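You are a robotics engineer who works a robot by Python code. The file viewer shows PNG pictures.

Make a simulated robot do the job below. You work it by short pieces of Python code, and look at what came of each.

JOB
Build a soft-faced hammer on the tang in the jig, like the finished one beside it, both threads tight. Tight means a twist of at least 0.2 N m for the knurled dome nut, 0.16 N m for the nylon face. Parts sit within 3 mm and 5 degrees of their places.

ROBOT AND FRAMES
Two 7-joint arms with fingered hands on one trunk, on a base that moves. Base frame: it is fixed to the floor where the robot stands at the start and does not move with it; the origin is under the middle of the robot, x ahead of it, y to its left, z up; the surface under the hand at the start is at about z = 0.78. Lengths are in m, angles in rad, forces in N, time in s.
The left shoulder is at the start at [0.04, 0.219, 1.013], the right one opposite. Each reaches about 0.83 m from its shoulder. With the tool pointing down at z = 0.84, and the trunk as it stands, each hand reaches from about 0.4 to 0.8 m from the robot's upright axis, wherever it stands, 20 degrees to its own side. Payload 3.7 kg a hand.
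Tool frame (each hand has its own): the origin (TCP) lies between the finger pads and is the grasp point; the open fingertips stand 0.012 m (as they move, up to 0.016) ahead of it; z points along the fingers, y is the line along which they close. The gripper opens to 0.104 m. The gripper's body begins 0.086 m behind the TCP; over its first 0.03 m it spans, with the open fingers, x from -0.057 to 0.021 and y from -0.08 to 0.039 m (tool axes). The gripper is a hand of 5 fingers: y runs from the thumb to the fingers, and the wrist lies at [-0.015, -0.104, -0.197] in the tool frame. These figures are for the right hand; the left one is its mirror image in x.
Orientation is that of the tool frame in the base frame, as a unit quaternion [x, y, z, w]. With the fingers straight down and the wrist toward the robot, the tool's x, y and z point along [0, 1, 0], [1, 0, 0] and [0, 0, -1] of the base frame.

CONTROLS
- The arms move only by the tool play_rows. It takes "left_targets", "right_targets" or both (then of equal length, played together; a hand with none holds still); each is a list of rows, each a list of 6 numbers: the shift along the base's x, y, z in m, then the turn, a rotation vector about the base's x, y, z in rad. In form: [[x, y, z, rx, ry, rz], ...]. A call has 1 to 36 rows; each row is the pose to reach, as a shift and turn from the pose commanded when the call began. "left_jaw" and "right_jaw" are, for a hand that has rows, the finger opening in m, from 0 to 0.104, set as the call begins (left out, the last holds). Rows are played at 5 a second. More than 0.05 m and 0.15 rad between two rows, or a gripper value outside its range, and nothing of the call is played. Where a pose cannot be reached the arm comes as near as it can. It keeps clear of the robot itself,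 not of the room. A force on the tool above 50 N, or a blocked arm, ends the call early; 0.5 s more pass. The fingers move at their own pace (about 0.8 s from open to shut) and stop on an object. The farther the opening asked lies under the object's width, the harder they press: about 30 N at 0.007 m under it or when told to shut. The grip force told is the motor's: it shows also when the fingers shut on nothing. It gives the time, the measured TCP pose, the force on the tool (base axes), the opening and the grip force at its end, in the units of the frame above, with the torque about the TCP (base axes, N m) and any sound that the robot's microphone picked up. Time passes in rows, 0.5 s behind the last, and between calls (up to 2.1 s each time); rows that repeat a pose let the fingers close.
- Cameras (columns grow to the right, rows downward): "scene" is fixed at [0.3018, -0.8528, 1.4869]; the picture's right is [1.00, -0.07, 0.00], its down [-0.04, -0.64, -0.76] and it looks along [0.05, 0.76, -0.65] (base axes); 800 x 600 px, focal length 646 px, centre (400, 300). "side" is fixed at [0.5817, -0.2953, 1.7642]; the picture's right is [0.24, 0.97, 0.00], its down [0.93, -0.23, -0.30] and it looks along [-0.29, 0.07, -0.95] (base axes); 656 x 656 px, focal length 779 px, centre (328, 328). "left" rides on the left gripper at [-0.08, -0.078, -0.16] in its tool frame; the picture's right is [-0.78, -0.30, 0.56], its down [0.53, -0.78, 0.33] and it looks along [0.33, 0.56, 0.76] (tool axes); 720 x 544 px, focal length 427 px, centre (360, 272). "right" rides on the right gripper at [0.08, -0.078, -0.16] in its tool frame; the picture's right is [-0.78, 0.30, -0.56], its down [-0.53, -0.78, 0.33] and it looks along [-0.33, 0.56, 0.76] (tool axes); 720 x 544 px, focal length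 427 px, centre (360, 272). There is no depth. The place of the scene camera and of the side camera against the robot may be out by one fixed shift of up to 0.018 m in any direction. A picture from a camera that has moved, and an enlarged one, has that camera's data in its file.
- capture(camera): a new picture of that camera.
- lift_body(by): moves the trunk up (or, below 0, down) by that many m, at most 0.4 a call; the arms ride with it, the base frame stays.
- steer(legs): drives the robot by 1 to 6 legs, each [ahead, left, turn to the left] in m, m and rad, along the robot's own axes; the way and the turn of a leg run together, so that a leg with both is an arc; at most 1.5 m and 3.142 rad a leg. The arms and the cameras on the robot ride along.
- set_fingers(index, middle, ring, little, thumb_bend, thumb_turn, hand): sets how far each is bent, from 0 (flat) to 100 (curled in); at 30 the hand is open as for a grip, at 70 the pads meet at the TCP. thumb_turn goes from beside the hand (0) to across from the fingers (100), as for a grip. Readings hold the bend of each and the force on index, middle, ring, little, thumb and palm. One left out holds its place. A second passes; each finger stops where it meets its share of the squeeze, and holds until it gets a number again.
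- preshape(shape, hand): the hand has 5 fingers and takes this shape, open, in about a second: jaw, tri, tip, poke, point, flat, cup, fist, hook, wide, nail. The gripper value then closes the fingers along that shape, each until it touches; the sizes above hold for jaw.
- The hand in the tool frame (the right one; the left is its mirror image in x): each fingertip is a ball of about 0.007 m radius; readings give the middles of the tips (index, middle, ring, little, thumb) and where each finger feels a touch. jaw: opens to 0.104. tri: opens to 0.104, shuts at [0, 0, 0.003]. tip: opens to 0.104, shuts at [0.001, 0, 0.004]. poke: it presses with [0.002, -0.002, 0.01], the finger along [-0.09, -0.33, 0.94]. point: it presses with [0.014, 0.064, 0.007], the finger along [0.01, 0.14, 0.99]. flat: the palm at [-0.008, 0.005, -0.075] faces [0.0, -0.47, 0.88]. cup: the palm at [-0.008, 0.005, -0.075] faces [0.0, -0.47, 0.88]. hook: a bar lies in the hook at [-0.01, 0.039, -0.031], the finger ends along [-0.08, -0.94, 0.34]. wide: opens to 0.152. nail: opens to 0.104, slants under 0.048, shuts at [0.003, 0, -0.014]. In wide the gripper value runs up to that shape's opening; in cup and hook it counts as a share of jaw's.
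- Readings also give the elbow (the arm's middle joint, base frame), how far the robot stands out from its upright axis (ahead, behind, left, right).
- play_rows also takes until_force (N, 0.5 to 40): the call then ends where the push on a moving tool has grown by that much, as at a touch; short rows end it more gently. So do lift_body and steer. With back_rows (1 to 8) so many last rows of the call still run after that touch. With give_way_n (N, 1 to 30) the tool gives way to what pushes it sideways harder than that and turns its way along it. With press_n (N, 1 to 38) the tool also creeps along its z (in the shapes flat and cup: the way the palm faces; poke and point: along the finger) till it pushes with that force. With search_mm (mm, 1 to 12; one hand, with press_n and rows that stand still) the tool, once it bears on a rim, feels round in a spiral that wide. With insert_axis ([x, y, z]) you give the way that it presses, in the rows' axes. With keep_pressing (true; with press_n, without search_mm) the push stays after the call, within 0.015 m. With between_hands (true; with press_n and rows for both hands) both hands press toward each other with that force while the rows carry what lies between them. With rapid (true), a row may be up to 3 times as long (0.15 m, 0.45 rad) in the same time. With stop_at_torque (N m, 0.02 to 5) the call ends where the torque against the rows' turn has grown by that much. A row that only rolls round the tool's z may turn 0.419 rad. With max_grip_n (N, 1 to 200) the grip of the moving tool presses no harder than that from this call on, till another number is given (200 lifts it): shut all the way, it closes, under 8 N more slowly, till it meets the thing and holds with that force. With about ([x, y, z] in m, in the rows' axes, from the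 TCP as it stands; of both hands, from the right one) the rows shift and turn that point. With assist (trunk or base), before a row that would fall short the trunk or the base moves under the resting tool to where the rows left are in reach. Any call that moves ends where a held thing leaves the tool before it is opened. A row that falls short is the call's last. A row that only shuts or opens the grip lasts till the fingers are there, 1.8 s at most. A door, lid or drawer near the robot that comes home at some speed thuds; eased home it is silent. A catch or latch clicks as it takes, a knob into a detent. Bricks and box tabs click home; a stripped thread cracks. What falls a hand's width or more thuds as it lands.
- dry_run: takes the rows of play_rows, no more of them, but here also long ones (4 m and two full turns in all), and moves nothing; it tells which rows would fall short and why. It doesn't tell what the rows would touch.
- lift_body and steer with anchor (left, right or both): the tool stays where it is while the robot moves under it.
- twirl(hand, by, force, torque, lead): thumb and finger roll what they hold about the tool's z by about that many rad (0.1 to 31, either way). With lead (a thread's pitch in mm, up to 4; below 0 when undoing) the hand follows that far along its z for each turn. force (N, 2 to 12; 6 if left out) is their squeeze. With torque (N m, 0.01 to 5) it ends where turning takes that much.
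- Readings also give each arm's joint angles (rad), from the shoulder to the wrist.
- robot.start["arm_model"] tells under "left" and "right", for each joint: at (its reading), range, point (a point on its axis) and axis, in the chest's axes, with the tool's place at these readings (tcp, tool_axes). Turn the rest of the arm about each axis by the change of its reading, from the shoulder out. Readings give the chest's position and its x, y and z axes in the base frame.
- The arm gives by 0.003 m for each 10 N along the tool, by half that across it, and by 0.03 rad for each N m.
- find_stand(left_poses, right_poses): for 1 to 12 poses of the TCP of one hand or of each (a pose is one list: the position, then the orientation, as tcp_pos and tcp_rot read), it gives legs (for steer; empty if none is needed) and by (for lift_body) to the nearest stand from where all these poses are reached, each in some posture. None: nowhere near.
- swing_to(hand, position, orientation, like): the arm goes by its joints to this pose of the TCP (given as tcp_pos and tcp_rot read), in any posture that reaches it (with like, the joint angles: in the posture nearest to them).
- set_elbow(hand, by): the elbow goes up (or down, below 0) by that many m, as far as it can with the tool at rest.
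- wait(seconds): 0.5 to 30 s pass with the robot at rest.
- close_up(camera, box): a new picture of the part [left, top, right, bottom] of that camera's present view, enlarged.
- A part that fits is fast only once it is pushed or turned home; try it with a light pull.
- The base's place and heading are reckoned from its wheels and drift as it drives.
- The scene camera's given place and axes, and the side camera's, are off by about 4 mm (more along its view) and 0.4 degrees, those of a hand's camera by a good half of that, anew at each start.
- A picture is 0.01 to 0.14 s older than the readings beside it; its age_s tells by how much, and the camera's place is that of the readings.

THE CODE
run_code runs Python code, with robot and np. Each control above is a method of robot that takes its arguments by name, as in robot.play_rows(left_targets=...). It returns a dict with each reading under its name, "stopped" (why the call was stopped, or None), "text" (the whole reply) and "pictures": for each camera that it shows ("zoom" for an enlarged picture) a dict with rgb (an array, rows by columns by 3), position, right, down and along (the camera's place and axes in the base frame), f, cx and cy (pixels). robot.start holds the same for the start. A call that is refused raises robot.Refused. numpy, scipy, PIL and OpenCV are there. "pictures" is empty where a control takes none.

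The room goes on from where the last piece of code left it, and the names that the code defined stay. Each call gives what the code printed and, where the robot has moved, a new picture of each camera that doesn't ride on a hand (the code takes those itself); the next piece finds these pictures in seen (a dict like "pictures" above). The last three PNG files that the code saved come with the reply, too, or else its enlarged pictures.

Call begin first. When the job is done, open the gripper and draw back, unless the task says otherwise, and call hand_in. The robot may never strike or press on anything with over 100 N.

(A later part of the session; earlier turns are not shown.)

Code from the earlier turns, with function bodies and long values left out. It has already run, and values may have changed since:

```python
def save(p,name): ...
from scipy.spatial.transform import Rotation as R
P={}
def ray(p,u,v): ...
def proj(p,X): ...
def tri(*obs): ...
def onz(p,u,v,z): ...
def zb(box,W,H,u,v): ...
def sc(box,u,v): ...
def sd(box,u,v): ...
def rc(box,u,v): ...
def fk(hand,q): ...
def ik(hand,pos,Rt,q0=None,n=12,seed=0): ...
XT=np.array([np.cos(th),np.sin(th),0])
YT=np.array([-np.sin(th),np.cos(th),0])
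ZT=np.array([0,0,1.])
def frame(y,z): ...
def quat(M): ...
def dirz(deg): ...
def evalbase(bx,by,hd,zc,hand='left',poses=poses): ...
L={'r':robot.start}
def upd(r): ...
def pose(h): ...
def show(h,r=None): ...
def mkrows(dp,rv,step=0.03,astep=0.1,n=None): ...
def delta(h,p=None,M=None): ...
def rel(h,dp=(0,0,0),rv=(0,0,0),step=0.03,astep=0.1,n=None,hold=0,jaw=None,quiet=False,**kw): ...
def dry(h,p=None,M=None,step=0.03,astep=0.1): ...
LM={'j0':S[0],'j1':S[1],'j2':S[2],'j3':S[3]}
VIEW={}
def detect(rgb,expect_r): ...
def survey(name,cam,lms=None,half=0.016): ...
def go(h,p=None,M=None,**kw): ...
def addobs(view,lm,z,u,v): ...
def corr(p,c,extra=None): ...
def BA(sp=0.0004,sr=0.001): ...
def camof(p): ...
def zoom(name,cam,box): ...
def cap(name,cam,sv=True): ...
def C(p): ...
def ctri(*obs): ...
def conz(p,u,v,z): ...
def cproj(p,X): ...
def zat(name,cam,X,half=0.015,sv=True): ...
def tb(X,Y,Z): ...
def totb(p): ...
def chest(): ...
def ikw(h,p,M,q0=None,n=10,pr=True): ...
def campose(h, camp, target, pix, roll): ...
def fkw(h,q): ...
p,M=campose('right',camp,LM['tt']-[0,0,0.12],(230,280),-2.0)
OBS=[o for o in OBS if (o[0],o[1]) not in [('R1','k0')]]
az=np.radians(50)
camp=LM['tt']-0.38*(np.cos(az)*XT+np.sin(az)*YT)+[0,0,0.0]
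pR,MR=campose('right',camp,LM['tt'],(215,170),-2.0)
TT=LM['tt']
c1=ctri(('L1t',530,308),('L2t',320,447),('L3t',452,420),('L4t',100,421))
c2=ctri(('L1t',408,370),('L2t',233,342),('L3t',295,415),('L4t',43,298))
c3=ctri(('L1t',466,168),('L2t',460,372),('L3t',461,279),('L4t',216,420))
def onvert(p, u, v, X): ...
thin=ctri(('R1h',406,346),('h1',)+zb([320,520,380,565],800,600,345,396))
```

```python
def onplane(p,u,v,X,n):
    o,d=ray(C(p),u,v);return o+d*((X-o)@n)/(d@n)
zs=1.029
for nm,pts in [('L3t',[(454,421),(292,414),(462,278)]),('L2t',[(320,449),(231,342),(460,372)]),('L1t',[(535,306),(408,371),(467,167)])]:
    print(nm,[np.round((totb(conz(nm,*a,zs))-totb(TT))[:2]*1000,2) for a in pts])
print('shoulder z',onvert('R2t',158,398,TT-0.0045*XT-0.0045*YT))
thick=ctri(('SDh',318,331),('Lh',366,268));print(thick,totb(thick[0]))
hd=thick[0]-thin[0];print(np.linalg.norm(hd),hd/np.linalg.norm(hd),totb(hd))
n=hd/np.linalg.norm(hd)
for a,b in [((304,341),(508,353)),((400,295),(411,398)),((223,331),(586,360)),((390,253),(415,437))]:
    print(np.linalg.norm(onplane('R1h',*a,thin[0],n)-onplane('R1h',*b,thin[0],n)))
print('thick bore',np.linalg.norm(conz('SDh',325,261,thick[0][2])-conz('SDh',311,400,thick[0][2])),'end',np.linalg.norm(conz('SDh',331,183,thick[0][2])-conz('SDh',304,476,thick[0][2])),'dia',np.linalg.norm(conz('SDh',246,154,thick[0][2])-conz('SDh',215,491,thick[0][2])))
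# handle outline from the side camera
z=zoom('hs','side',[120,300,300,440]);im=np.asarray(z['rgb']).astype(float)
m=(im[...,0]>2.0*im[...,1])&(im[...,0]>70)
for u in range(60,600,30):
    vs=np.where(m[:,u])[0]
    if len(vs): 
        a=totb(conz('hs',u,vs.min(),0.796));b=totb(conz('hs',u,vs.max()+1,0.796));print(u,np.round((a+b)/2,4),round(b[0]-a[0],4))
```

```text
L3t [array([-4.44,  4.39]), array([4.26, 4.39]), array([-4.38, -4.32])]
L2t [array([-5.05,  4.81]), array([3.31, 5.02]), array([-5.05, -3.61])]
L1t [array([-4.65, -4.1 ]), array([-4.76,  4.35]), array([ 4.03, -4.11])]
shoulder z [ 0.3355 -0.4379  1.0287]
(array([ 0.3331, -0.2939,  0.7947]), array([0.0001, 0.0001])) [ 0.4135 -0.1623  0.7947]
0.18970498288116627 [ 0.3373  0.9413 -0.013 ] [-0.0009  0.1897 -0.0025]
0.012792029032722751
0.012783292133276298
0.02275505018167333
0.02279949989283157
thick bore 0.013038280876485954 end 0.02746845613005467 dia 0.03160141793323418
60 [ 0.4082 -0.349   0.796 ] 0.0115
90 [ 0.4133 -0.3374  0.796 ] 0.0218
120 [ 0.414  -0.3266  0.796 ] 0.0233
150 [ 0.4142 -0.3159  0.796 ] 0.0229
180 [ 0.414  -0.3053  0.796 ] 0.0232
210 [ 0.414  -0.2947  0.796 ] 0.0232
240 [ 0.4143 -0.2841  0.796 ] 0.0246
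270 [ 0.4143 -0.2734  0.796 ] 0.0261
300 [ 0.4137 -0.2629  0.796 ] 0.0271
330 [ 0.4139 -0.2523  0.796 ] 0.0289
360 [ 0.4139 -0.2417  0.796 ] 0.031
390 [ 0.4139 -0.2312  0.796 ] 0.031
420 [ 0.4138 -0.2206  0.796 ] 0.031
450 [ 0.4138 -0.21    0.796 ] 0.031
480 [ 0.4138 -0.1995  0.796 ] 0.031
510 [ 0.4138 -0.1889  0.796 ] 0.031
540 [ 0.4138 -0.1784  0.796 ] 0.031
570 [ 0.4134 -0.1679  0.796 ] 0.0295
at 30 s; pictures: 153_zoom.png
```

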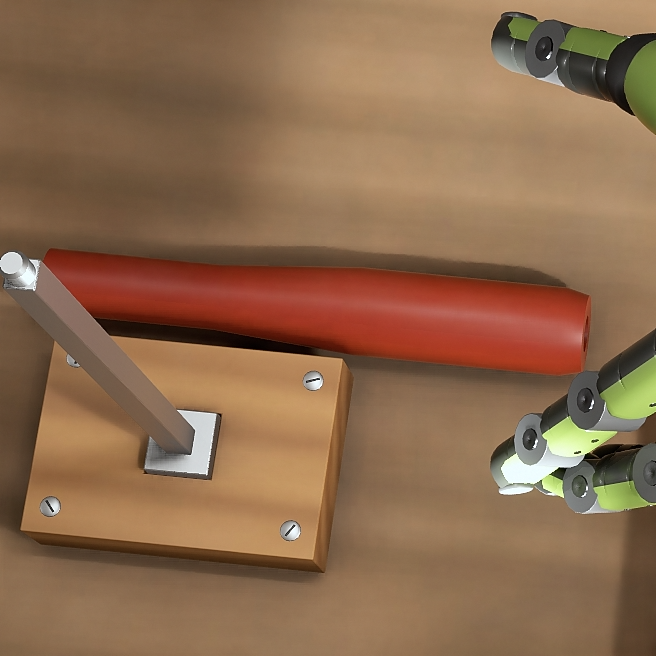

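```python
tl=np.radians(12);Mh=frame(XT,-ZT*np.cos(tl)+YT*np.sin(tl))
ph=tb(0.4138,-0.215,0.798)
go('left',ph+[0,0,0.20]+YT*0.04,Mh)
r=upd(robot.preshape(shape='tri',hand='left'));print(r['left_fingertips'],r['left_bend'])
for g in [0.031,0.056]:
    r=rel('left',jaw=g,quiet=True,hold=2);print(g,r['left_finger_gap'],r['left_fingertips'],r['left_bend'])
dry('left',ph,Mh)
```

```text
left t 33.6 stop: None | pos [ 0.3294 -0.3067  1.0012] rot [0.816, 0.57, 0.085, -0.058] F [0.4, 0.6, 0.8] Tq [0.02, 0.02, -0.01] gap 0.1036 grip 0.0 ff [0.1, 0.0, 0.1, 0.0, 0.0, 0.0] q [1.925, 0.478, -1.567, 2.063, 1.271, -1.735, 1.45] elb [0.3057, -0.0102, 1.1895]
  !! short by [-0.0004  0.0007 -0.0032] [0.004  0.0009 0.0025]
[[-0.0072, 0.0574, 0.0029], [0.01, 0.0593, 0.0038], [0.025, -0.0066, -0.0525], [0.0372, -0.009, -0.0573], [0.0, -0.0594, 0.0016]] [31.0, 30.0, 93.0, 93.0, 30.0, 97.0]
0.031 0.0288 [[-0.0079, 0.0229, 0.0037], [0.0076, 0.0223, 0.0035], [0.0253, -0.0071, -0.0545], [0.0358, -0.0075, -0.0619], [0.0009, -0.023, 0.0033]] [58.0, 59.0, 95.0, 96.0, 59.0, 100.0]
0.056 0.0554 [[-0.008, 0.0354, 0.0049], [0.0081, 0.0349, 0.0037], [0.0253, -0.0071, -0.0545], [0.0358, -0.0075, -0.0619], [0.0, -0.0355, 0.003]] [48.0, 49.0, 95.0, 96.0, 49.0, 100.0]
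every row is in reach
left fingertips at the last pose, as now bent (base frame): [[0.346, -0.361, 0.791], [0.351, -0.346, 0.794], [0.313, -0.328, 0.856], [0.315, -0.319, 0.865], [0.282, -0.33, 0.794]]
at 38 s; pictures: scene, side
```

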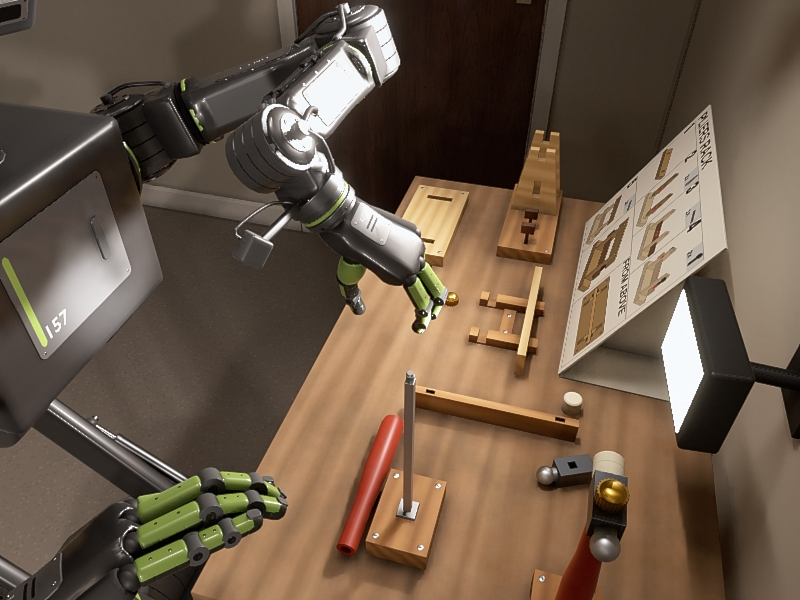

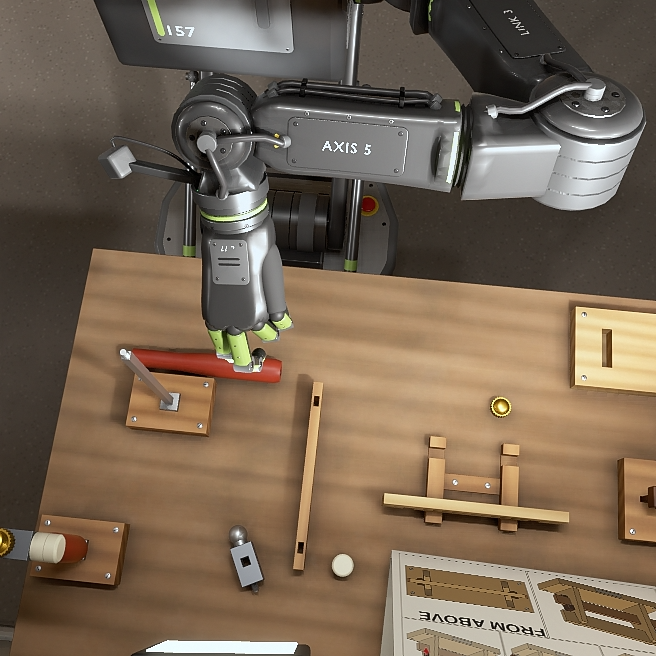

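```python
def fine(h,p=None,M=None,tol=0.0005,atol=0.004,it=4,**kw):
    for i in range(it):
        e,er=delta(h,p,M)
        if np.linalg.norm(e)<tol and np.linalg.norm(er)<atol: break
        r=rel(h,e,er,hold=1,quiet=True,**kw)
        if r['stopped']: print('stopped',r['stopped']);break
    e,er=delta(h,p,M);print('fine err',np.round(totb(e)*1000,1),np.round(totb(er),4),'F',L['r'][h+'_contact_force'])
go('left',ph+[0,0,0.045],Mh);fine('left',ph+[0,0,0.045],Mh,tol=0.001)
cap('l','left');zat('rv','right',ph,0.08)
```

```text
left t 39.6 stop: None | pos [ 0.3158 -0.3437  0.8415] rot [0.815, 0.57, 0.086, -0.062] F [0.5, 0.3, 0.6] Tq [-0.01, 0.02, 0.02] gap 0.0551 grip 0.1 ff [0.0, 0.0, 0.0, 0.1, 0.1, 0.0] q [1.641, 0.314, -1.82, 2.028, 0.916, -1.625, 1.688] elb [0.3221, -0.0659, 1.1092]
fine err [-0.1  0.1 -1.9] [-0.0025 -0.0055 -0.0023] F [0.4, -0.6, -0.4]
rv out of view -166.91828501044665 220.7487715500316
at 42 s; pictures: scene, side, l.png
```

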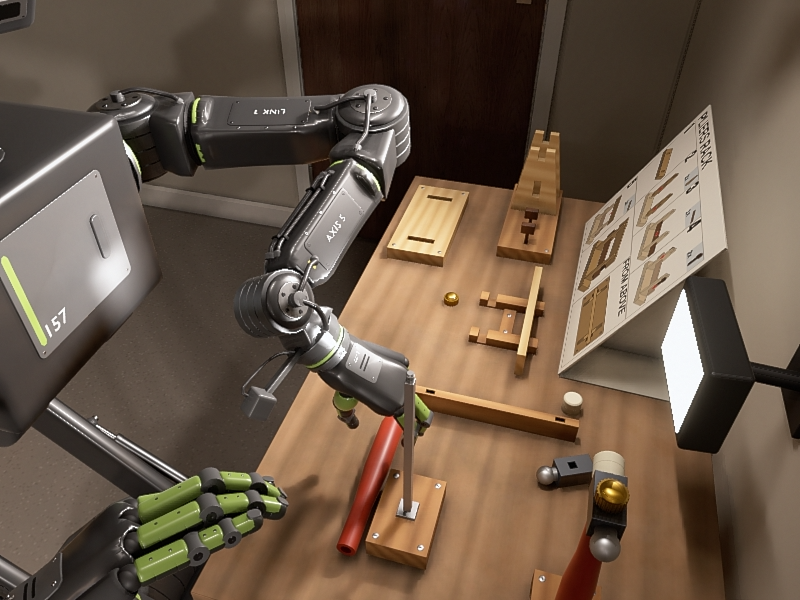

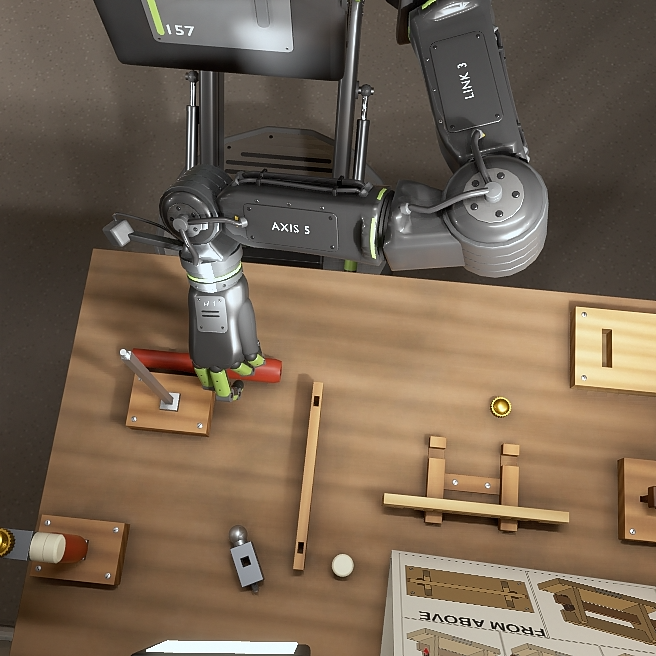

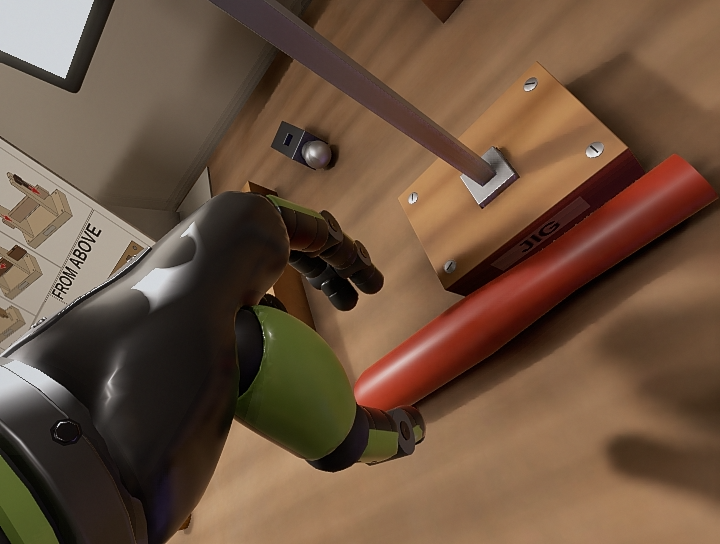

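```python
survey('L5','left',['j0','j1','j2','j3'])
r=go('left',ph,Mh,step=0.008,until_force=4,hold=1)
print(totb(pose('left')[0]))
cap('l','left')
```

```text
L5 ['j1', 'j2', 'j3']
left t 44.5 stop: None | pos [ 0.3173 -0.3438  0.7959] rot [0.814, 0.572, 0.086, -0.057] F [0.6, -0.8, 0.1] Tq [0.03, -0.02, 0.02] gap 0.0551 grip 0.1 ff [0.0, 0.0, 0.0, 0.1, 0.0, 0.0] q [1.559, 0.297, -1.897, 1.991, 0.806, -1.581, 1.738] elb [0.3227, -0.0765, 1.0845]
  !! short by [-0.002   0.0002  0.0021] [ 0.0046  0.0043 -0.0028]
[ 0.4158 -0.2145  0.7959]
at 44 s; pictures: scene, side, L5.png, l.png
```

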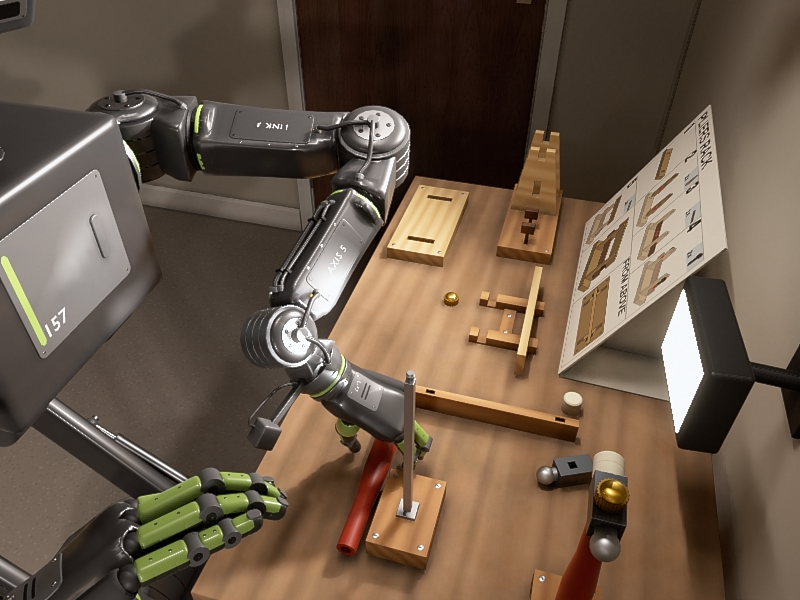

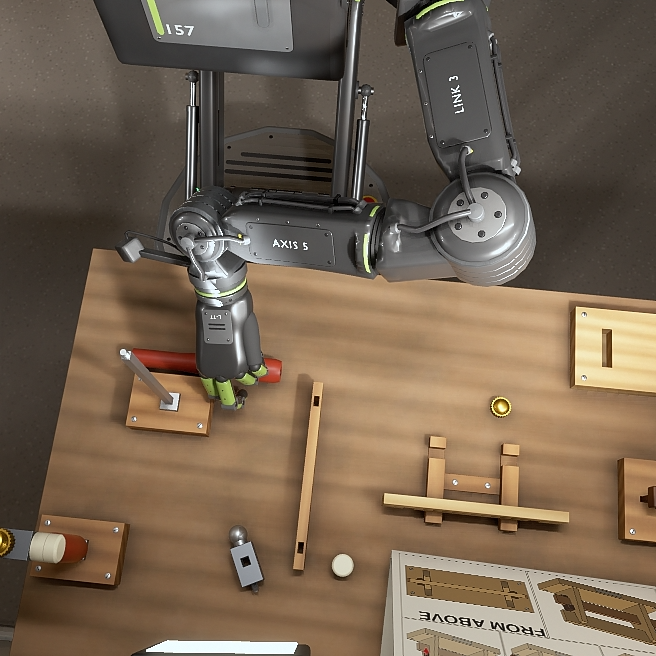

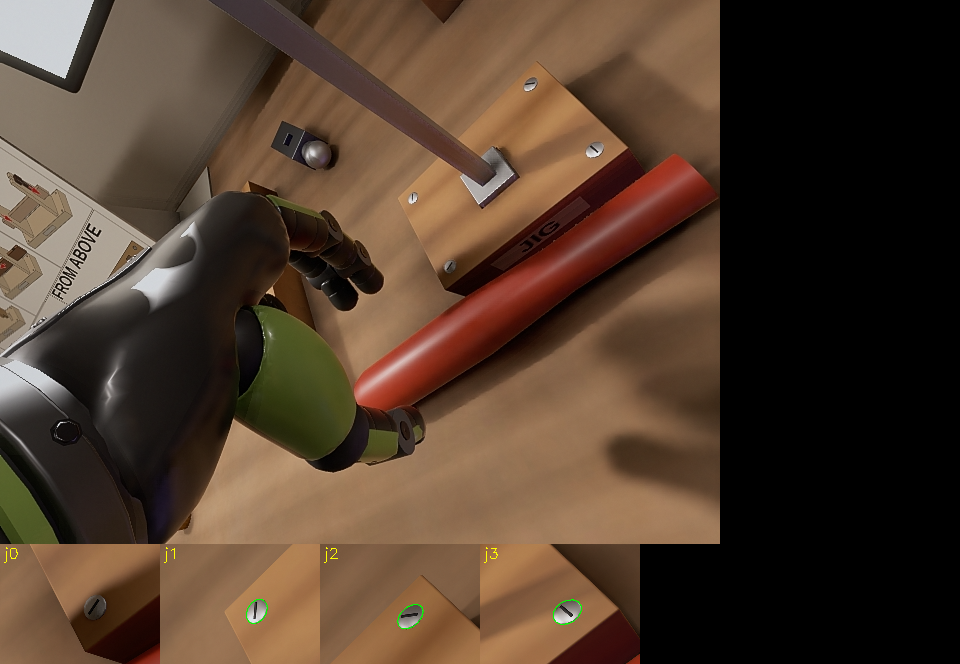

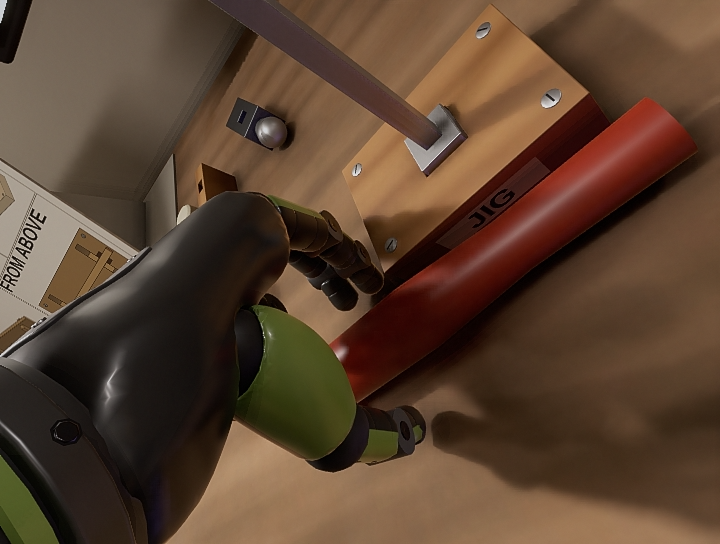

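```python
survey('L6','left',['j0','j1','j2','j3'])
p,M=pose('left');c=VIEW['L6'][1]
print('cam in tool',M.T@(c['position']-p),M.T@c['right'],M.T@c['down'],M.T@c['along'])
BA(sp=0.0007,sr=0.002)
for i in range(3):
    r=upd(robot.wait(seconds=0.5));print(r['left_tcp_pos'],r['left_tcp_rot'],r['left_contact_force'],r['left_ft_torque'])
```

```text
L6 ['j0', 'j1', 'j3']
cam in tool [-0.0801 -0.0795 -0.1621] [-0.7755 -0.2968  0.5572] [ 0.5356 -0.7764  0.332 ] [0.3342 0.556  0.761 ]
rms px 0.05246437569871936 []
j0 [ 0.3309 -0.3881  0.8082] [0.0009 0.0008 0.0011]
j1 [ 0.3799 -0.4055  0.8083] [0.0009 0.0008 0.0011]
j2 [ 0.3521 -0.4829  0.8081] [0.0009 0.0008 0.0011]
j3 [ 0.3031 -0.4652  0.808 ] [0.0009 0.0008 0.0011]
s0 [ 0.4503 -0.6033  0.808 ] [0.001  0.0009 0.0012]
s1 [ 0.4781 -0.526   0.808 ] [0.001  0.0009 0.0011]
s2 [ 0.5271 -0.5437  0.8079] [0.001  0.001  0.0012]
s3 [ 0.4993 -0.621   0.8079] [0.0011 0.001  0.0012]
k0 [ 0.5199 -0.1166  0.7843] [0.0012 0.0011 0.0015]
k1 [ 0.5335 -0.0789  0.784 ] [0.0013 0.0012 0.0015]
tt [ 0.3417 -0.4354  1.0378] [0.0008 0.0007 0.0009]
scene [ 0.002   0.0064  0.0092  0.003  -0.0001 -0.0025] [0.0013 0.0014 0.0016 0.0018 0.0018 0.0016]
side [ 0.0055  0.0036  0.0058  0.0003 -0.004  -0.0004] [0.0017 0.0017 0.0019 0.0019 0.0018 0.0018]
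left [-0.003   0.0015 -0.0053  0.004  -0.0001 -0.    ] [0.0008 0.0007 0.0011 0.0015 0.0015 0.0018]
right [ 0.001  -0.001   0.0001 -0.0003 -0.0018  0.0016] [0.0011 0.0012 0.0012 0.0022 0.0022 0.0018]
L1 [-0.0003 -0.0006 -0.0004 -0.001  -0.0007  0.0006]
L2 [ 0.0001 -0.0004  0.0005  0.      0.0008 -0.0011]
L3 [-0.0001  0.0006  0.0002  0.0006 -0.0006 -0.0003]
L4 [-0.      0.0002 -0.001   0.001   0.0004  0.0007]
R1 [-0.0002  0.0002  0.0003  0.0002 -0.      0.0008]
R2 [ 0.0002 -0.0002 -0.0002  0.0004  0.0006 -0.0005]
L5 [ 0.0008 -0.0001  0.0006  0.     -0.0023 -0.0007]
L6 [-0.0005  0.0001 -0.0002 -0.001   0.002  -0.0002]
[0.3173, -0.3438, 0.7959] [0.814, 0.572, 0.086, -0.057] [0.4, -0.5, -0.8] [-0.02, -0.01, 0.01]
[0.3174, -0.3437, 0.7959] [0.814, 0.572, 0.086, -0.057] [0.1, 0.1, 0.3] [0.03, 0.01, 0.02]
[0.3174, -0.3437, 0.796] [0.814, 0.572, 0.086, -0.057] [0.1, 0.4, -0.5] [-0.03, 0.03, 0.0]
at 46 s; pictures: scene, side, L6.png
```

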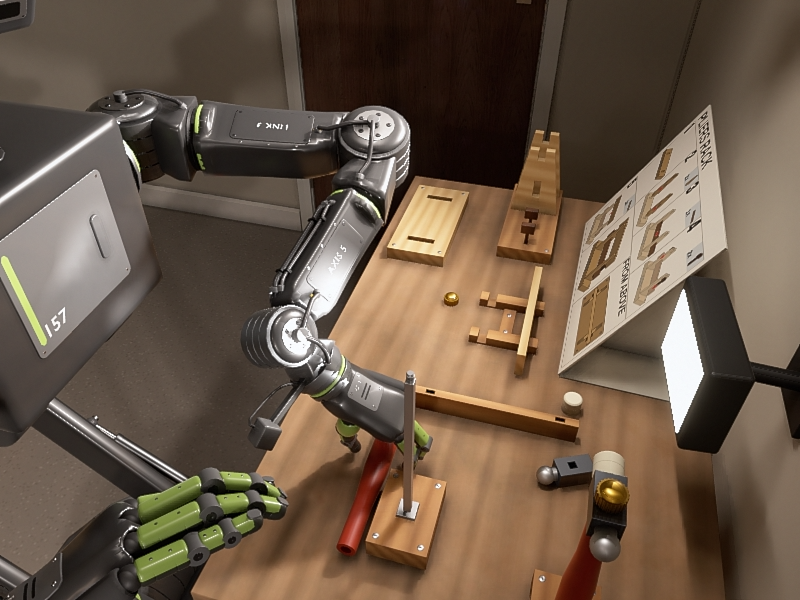

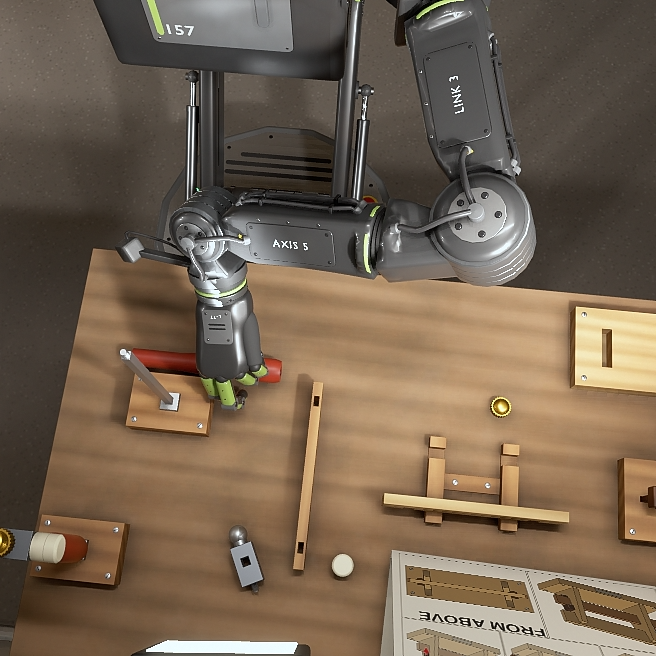

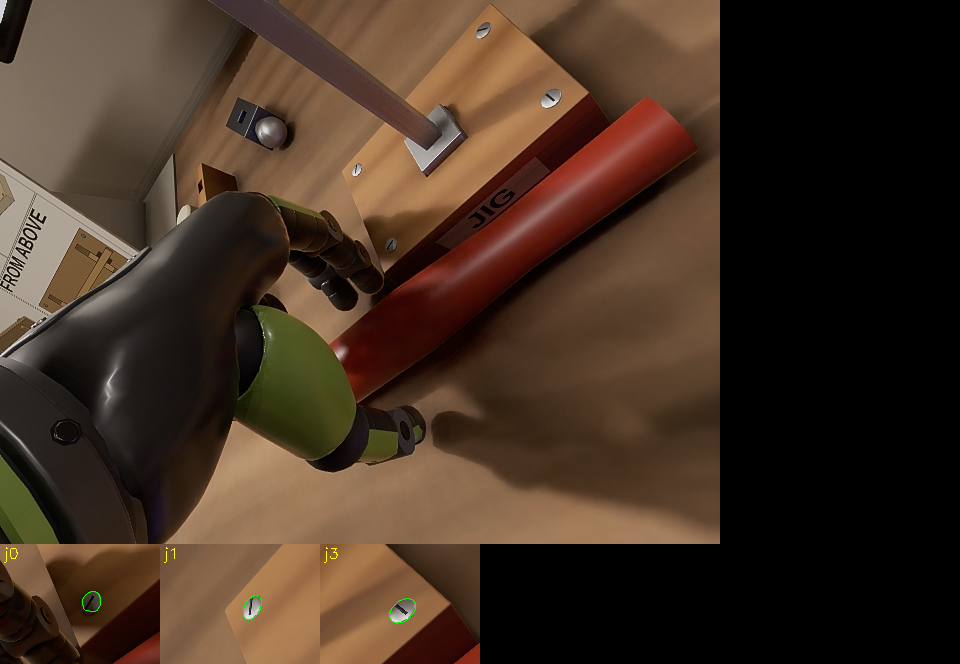

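```python
rel('left',tb(-0.0012,0,0.001),quiet=True)
r=rel('left',jaw=0.036,hold=2,max_grip_n=24)
r=rel('left',jaw=0.0,hold=5,max_grip_n=24);print(r['left_fingertips'])
cap('l','left')
```

```text
left t 47.9 stop: None | pos [ 0.3144 -0.3438  0.7978] rot [0.813, 0.573, 0.086, -0.057] F [0.2, -0.9, 0.8] Tq [-0.01, 0.03, -0.01] gap 0.0349 grip 0.1 ff [0.0, 0.0, 0.0, 0.0, 0.0, 0.0] q [1.559, 0.297, -1.894, 1.997, 0.808, -1.587, 1.74] elb [0.3206, -0.0719, 1.0829]
left t 49.7 stop: None | pos [ 0.3145 -0.3437  0.7978] rot [0.813, 0.573, 0.086, -0.057] F [-0.5, -0.2, -0.1] Tq [0.01, -0.01, -0.02] gap 0.0223 grip 24.1 ff [10.7, 11.5, 0.0, 0.1, 22.2, 0.0] q [1.559, 0.297, -1.894, 1.997, 0.808, -1.587, 1.74] elb [0.3206, -0.0719, 1.0829]
[[-0.0085, 0.0186, 0.0045], [0.0087, 0.0193, 0.0036], [0.0247, -0.0064, -0.0646], [0.0366, -0.0057, -0.0687], [0.0001, -0.02, 0.0027]]
at 50 s; pictures: scene, side, l.png
```

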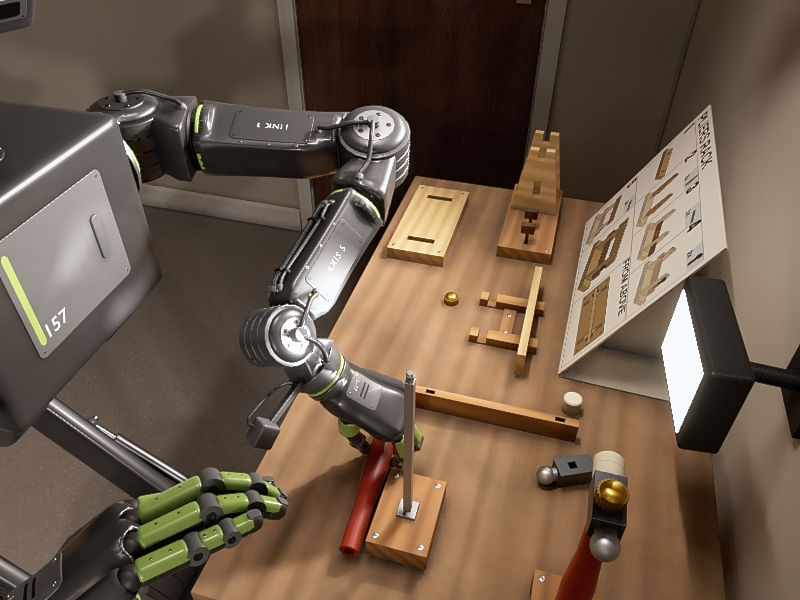

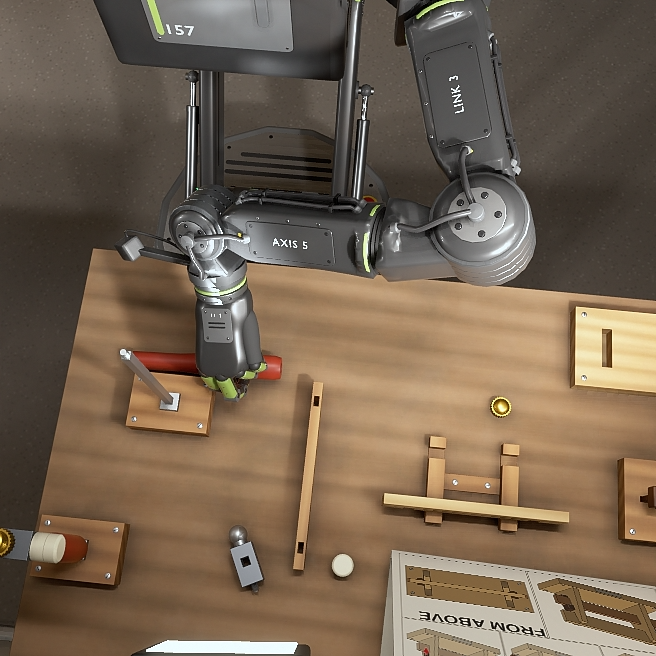

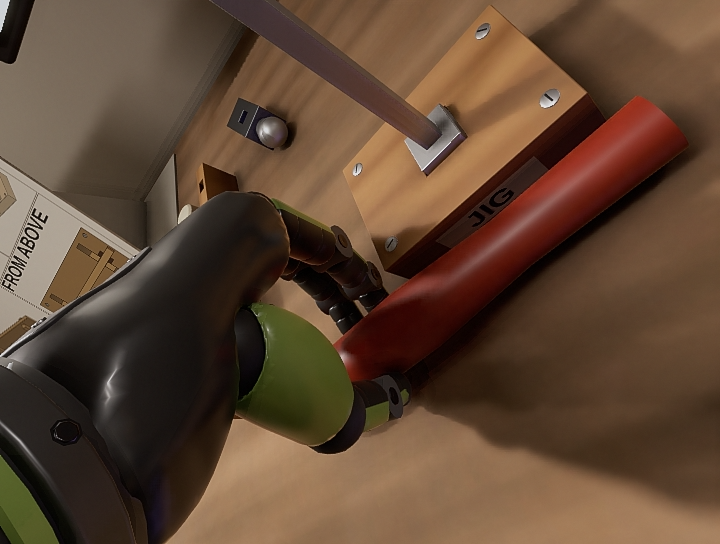

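```python
r=rel('left',tb(-0.006,0,0.04),step=0.008,hold=2);print(r['left_fingertips']);print([k for k in r.keys()])
print(r['text'][-900:])
cap('l','left');zat('sv','scene',pose('left')[0]-YT*0.04,0.1)
```

```text
left t 51.4 stop: None | pos [ 0.3091 -0.3405  0.8384] rot [0.813, 0.573, 0.085, -0.058] F [0.6, -0.1, -0.5] Tq [0.02, -0.01, 0.02] gap 0.0222 grip 24.0 ff [11.2, 11.5, 0.0, 0.1, 22.6, 0.1] q [1.621, 0.318, -1.819, 2.058, 0.895, -1.649, 1.717] elb [0.3221, -0.0673, 1.102]
[[-0.0082, 0.0186, 0.0043], [0.0093, 0.0183, 0.0034], [0.0248, -0.005, -0.0648], [0.0373, -0.0058, -0.0704], [0.0001, -0.02, 0.0027]]
['stopped', 'text', 'clock', 'left_tcp_pos', 'left_tcp_rot', 'left_contact_force', 'left_mean force', 'left_ft_torque', 'left_finger_gap', 'left_grip_force', 'left_shape', 'left_bend', 'left_finger forces', 'left_fingertips', 'left_touch', 'left_joint angles', 'left_elbow', 'right_tcp_pos', 'right_tcp_rot', 'right_contact_force', 'right_mean force', 'right_ft_torque', 'right_finger_gap', 'right_grip_force', 'right_shape', 'right_bend', 'right_finger forces', 'right_fingertips', 'right_joint angles', 'right_elbow', "left joints allow a turn about the tool's z of", 'trunk travel left (down, up)', 'robot x, y, heading', 'stands out', 'chest position', 'chest axes', 'pictures']
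0.375, 0.787, 0.286, 0.398]
right_contact_force: [0.0, 0.7, 0.0]
right_mean force: [-0.29, 0.25, -0.2]
right_ft_torque: [0.01, -0.01, -0.01]
right_finger_gap: 0.1036
right_grip_force: 0.0
right_shape: jaw
right_bend: [30.0, 30.0, 30.0, 30.0, 30.0, 97.0]
right_finger forces: [0.0, 0.0, 0.0, 0.0, 0.0, 0.0]
right_fingertips: [[0.0067, 0.0578, 0.0027], [-0.0112, 0.0588, 0.0044], [-0.0284, 0.0583, -0.0007], [-0.0426, 0.0577, -0.0199], [0.0001, -0.0587, 0.0017]]
right_joint angles: [0.768, 1.812, -0.939, 2.232, 0.682, 0.428, 0.469]
right_elbow: [-0.2775, -0.74, 1.1437]
left joints allow a turn about the tool's z of: [4.189, -1.571]
trunk travel left (down, up): [-0.327, 0.144]
robot x, y, heading: [-0.105, -0.2351, -0.336]
stands out: [0.482, 0.385, 0.36, 0.602]
chest position: [-0.1036, -0.2373, 1.0917]
chest axes: [[0.9425, -0.3342, -0.0009], [0.3342, 0.9425, 0.0017], [0.0003, -0.0019, 1.0]]
at 51 s; pictures: scene, side, l.png, sv.png
```

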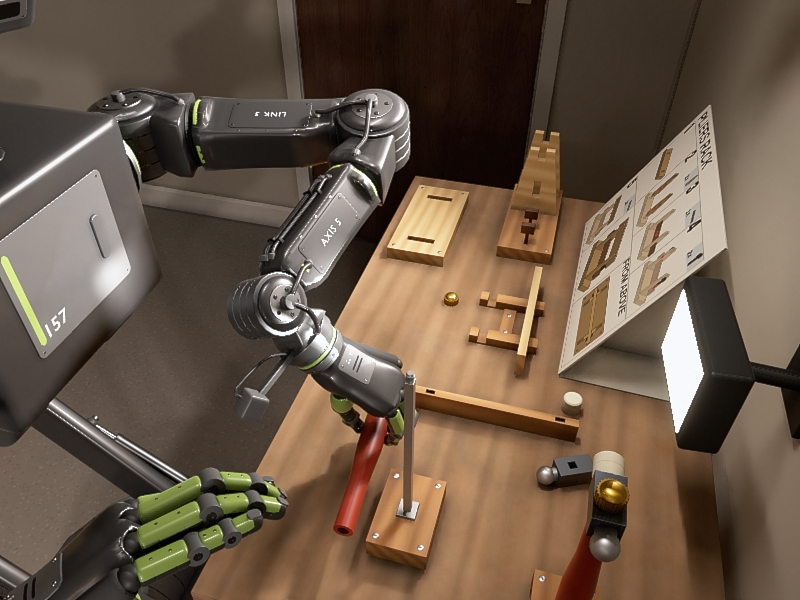

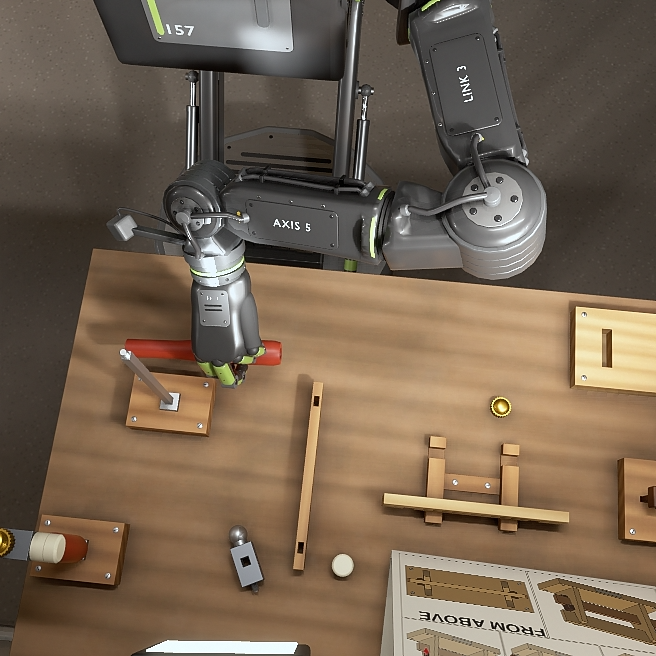

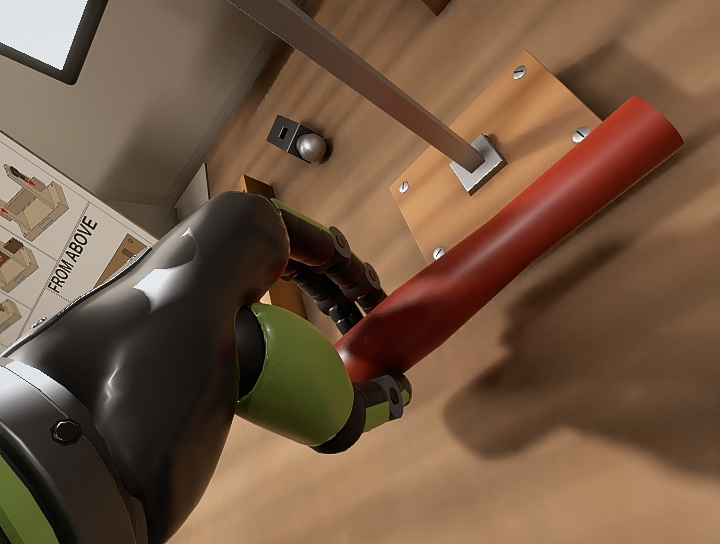

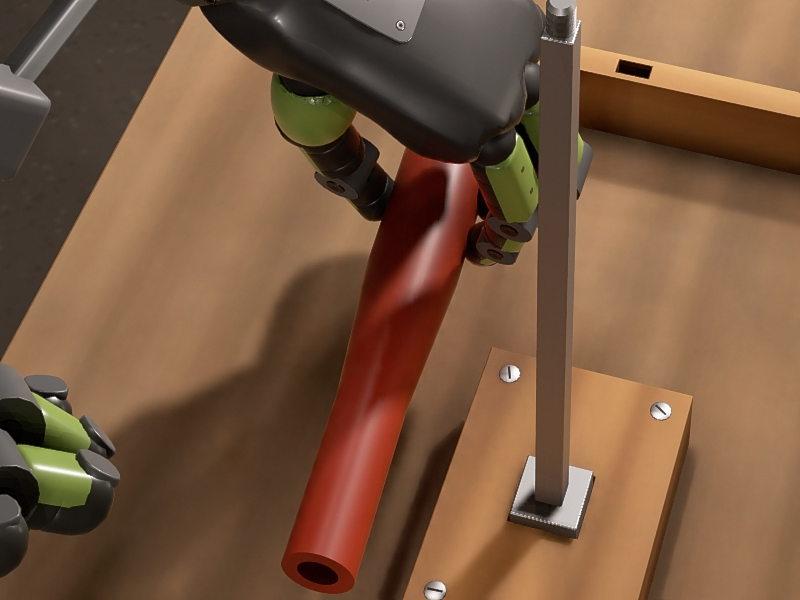

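```python
print(L['r']['left_touch'])
Mv=R.from_rotvec(-XT*np.pi/2).as_matrix()@Mh
go('left',tb(0.42,-0.14,0.98),Mh,step=0.02)
dry('left',tb(0.46,-0.17,1.12),Mv)
r=go('left',tb(0.46,-0.17,1.12),Mv,step=0.02,astep=0.08);print(r['left_touch'])
cap('l','left');cap('r','right')
```

```text
[[-0.0088, 0.0149, 0.0044], [0.0093, 0.0137, 0.0038], None, None, [-0.0003, -0.0149, 0.0032]]
left t 53.7 stop: None | pos [ 0.3463 -0.2755  0.9803] rot [0.816, 0.569, 0.085, -0.056] F [0.1, -0.1, -0.3] Tq [0.01, -0.02, 0.03] gap 0.0222 grip 24.1 ff [10.6, 12.4, 0.0, 0.1, 23.1, 0.1] q [1.892, 0.597, -1.611, 2.131, 1.203, -1.681, 1.412] elb [0.3041, 0.0219, 1.1774]
every row is in reach
left fingertips at the last pose, as now bent (base frame): [[0.391, -0.328, 1.127], [0.392, -0.325, 1.11], [0.394, -0.25, 1.109], [0.395, -0.243, 1.098], [0.355, -0.312, 1.118]]
left t 58.1 stop: None | pos [ 0.3746 -0.3171  1.1195] rot [0.639, 0.446, -0.514, 0.359] F [0.5, 0.5, -0.8] Tq [0.02, 0.0, 0.02] gap 0.0221 grip 23.5 ff [11.4, 11.4, 0.0, 0.0, 22.7, 0.1] q [1.466, 1.131, -1.237, 2.068, 1.613, -0.4, 1.471] elb [0.2446, 0.1698, 1.0821]
[[-0.008, 0.0155, 0.0036], [0.009, 0.0146, 0.0032], None, None, [-0.0001, -0.0153, 0.0037]]
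at 58 s; pictures: scene, side, l.png, r.png
```

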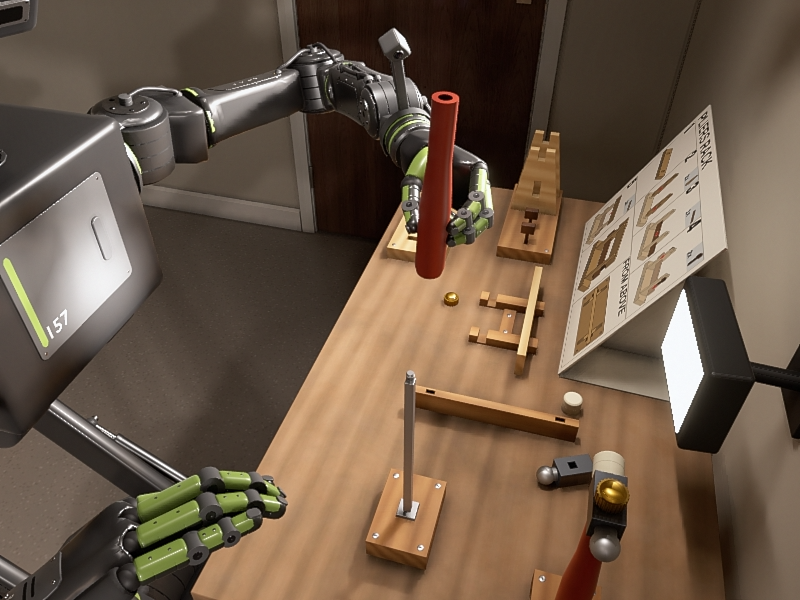

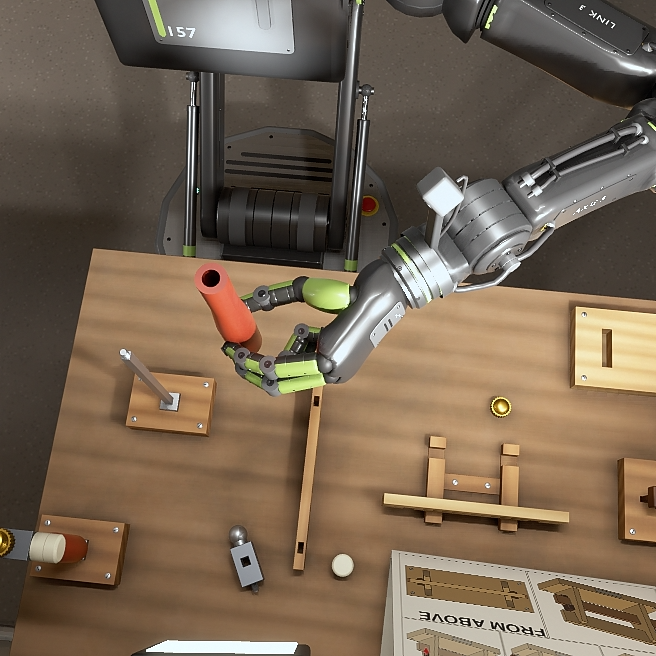

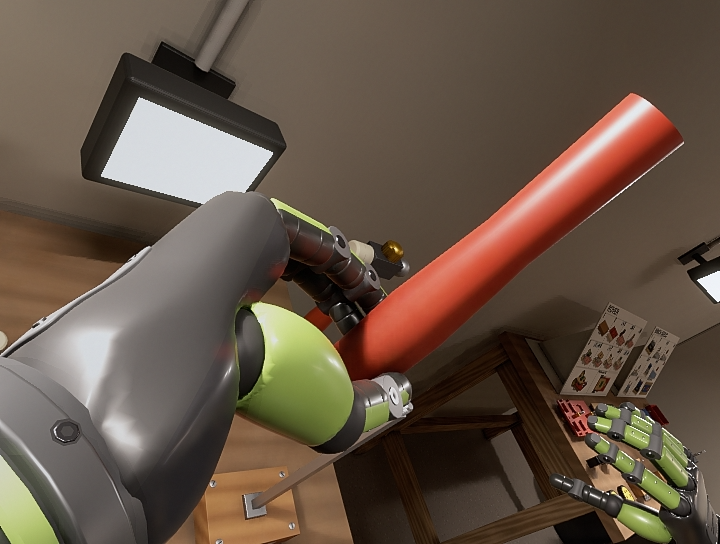

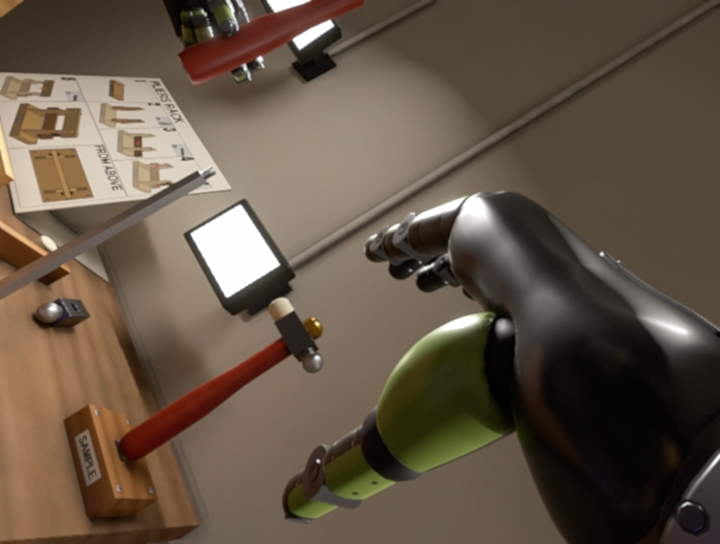

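```python
TT=LM['tt'].copy()
r=go('left',TT+[0,0,0.053+0.022]+YT*0.003,Mv,step=0.02,hold=1)
p,M=pose('left')
zat('Hs','scene',p+[0,0,0.03],0.125);zat('Hr','right',p+[0,0,0.03],0.125);zat('Hd','side',p+[0,0,0.03],0.09)
```

```text
left t 59.9 stop: None | pos [ 0.343  -0.4321  1.1123] rot [0.637, 0.445, -0.514, 0.363] F [-0.4, 0.6, -0.4] Tq [0.01, 0.0, 0.0] gap 0.0221 grip 23.6 ff [11.4, 11.3, 0.0, 0.0, 22.7, 0.0] q [1.389, 0.75, -1.175, 2.047, 0.906, -0.581, 2.086] elb [0.3013, 0.0689, 1.0513]
at 60 s; pictures: scene, side, Hs.png, Hr.png, Hd.png
```

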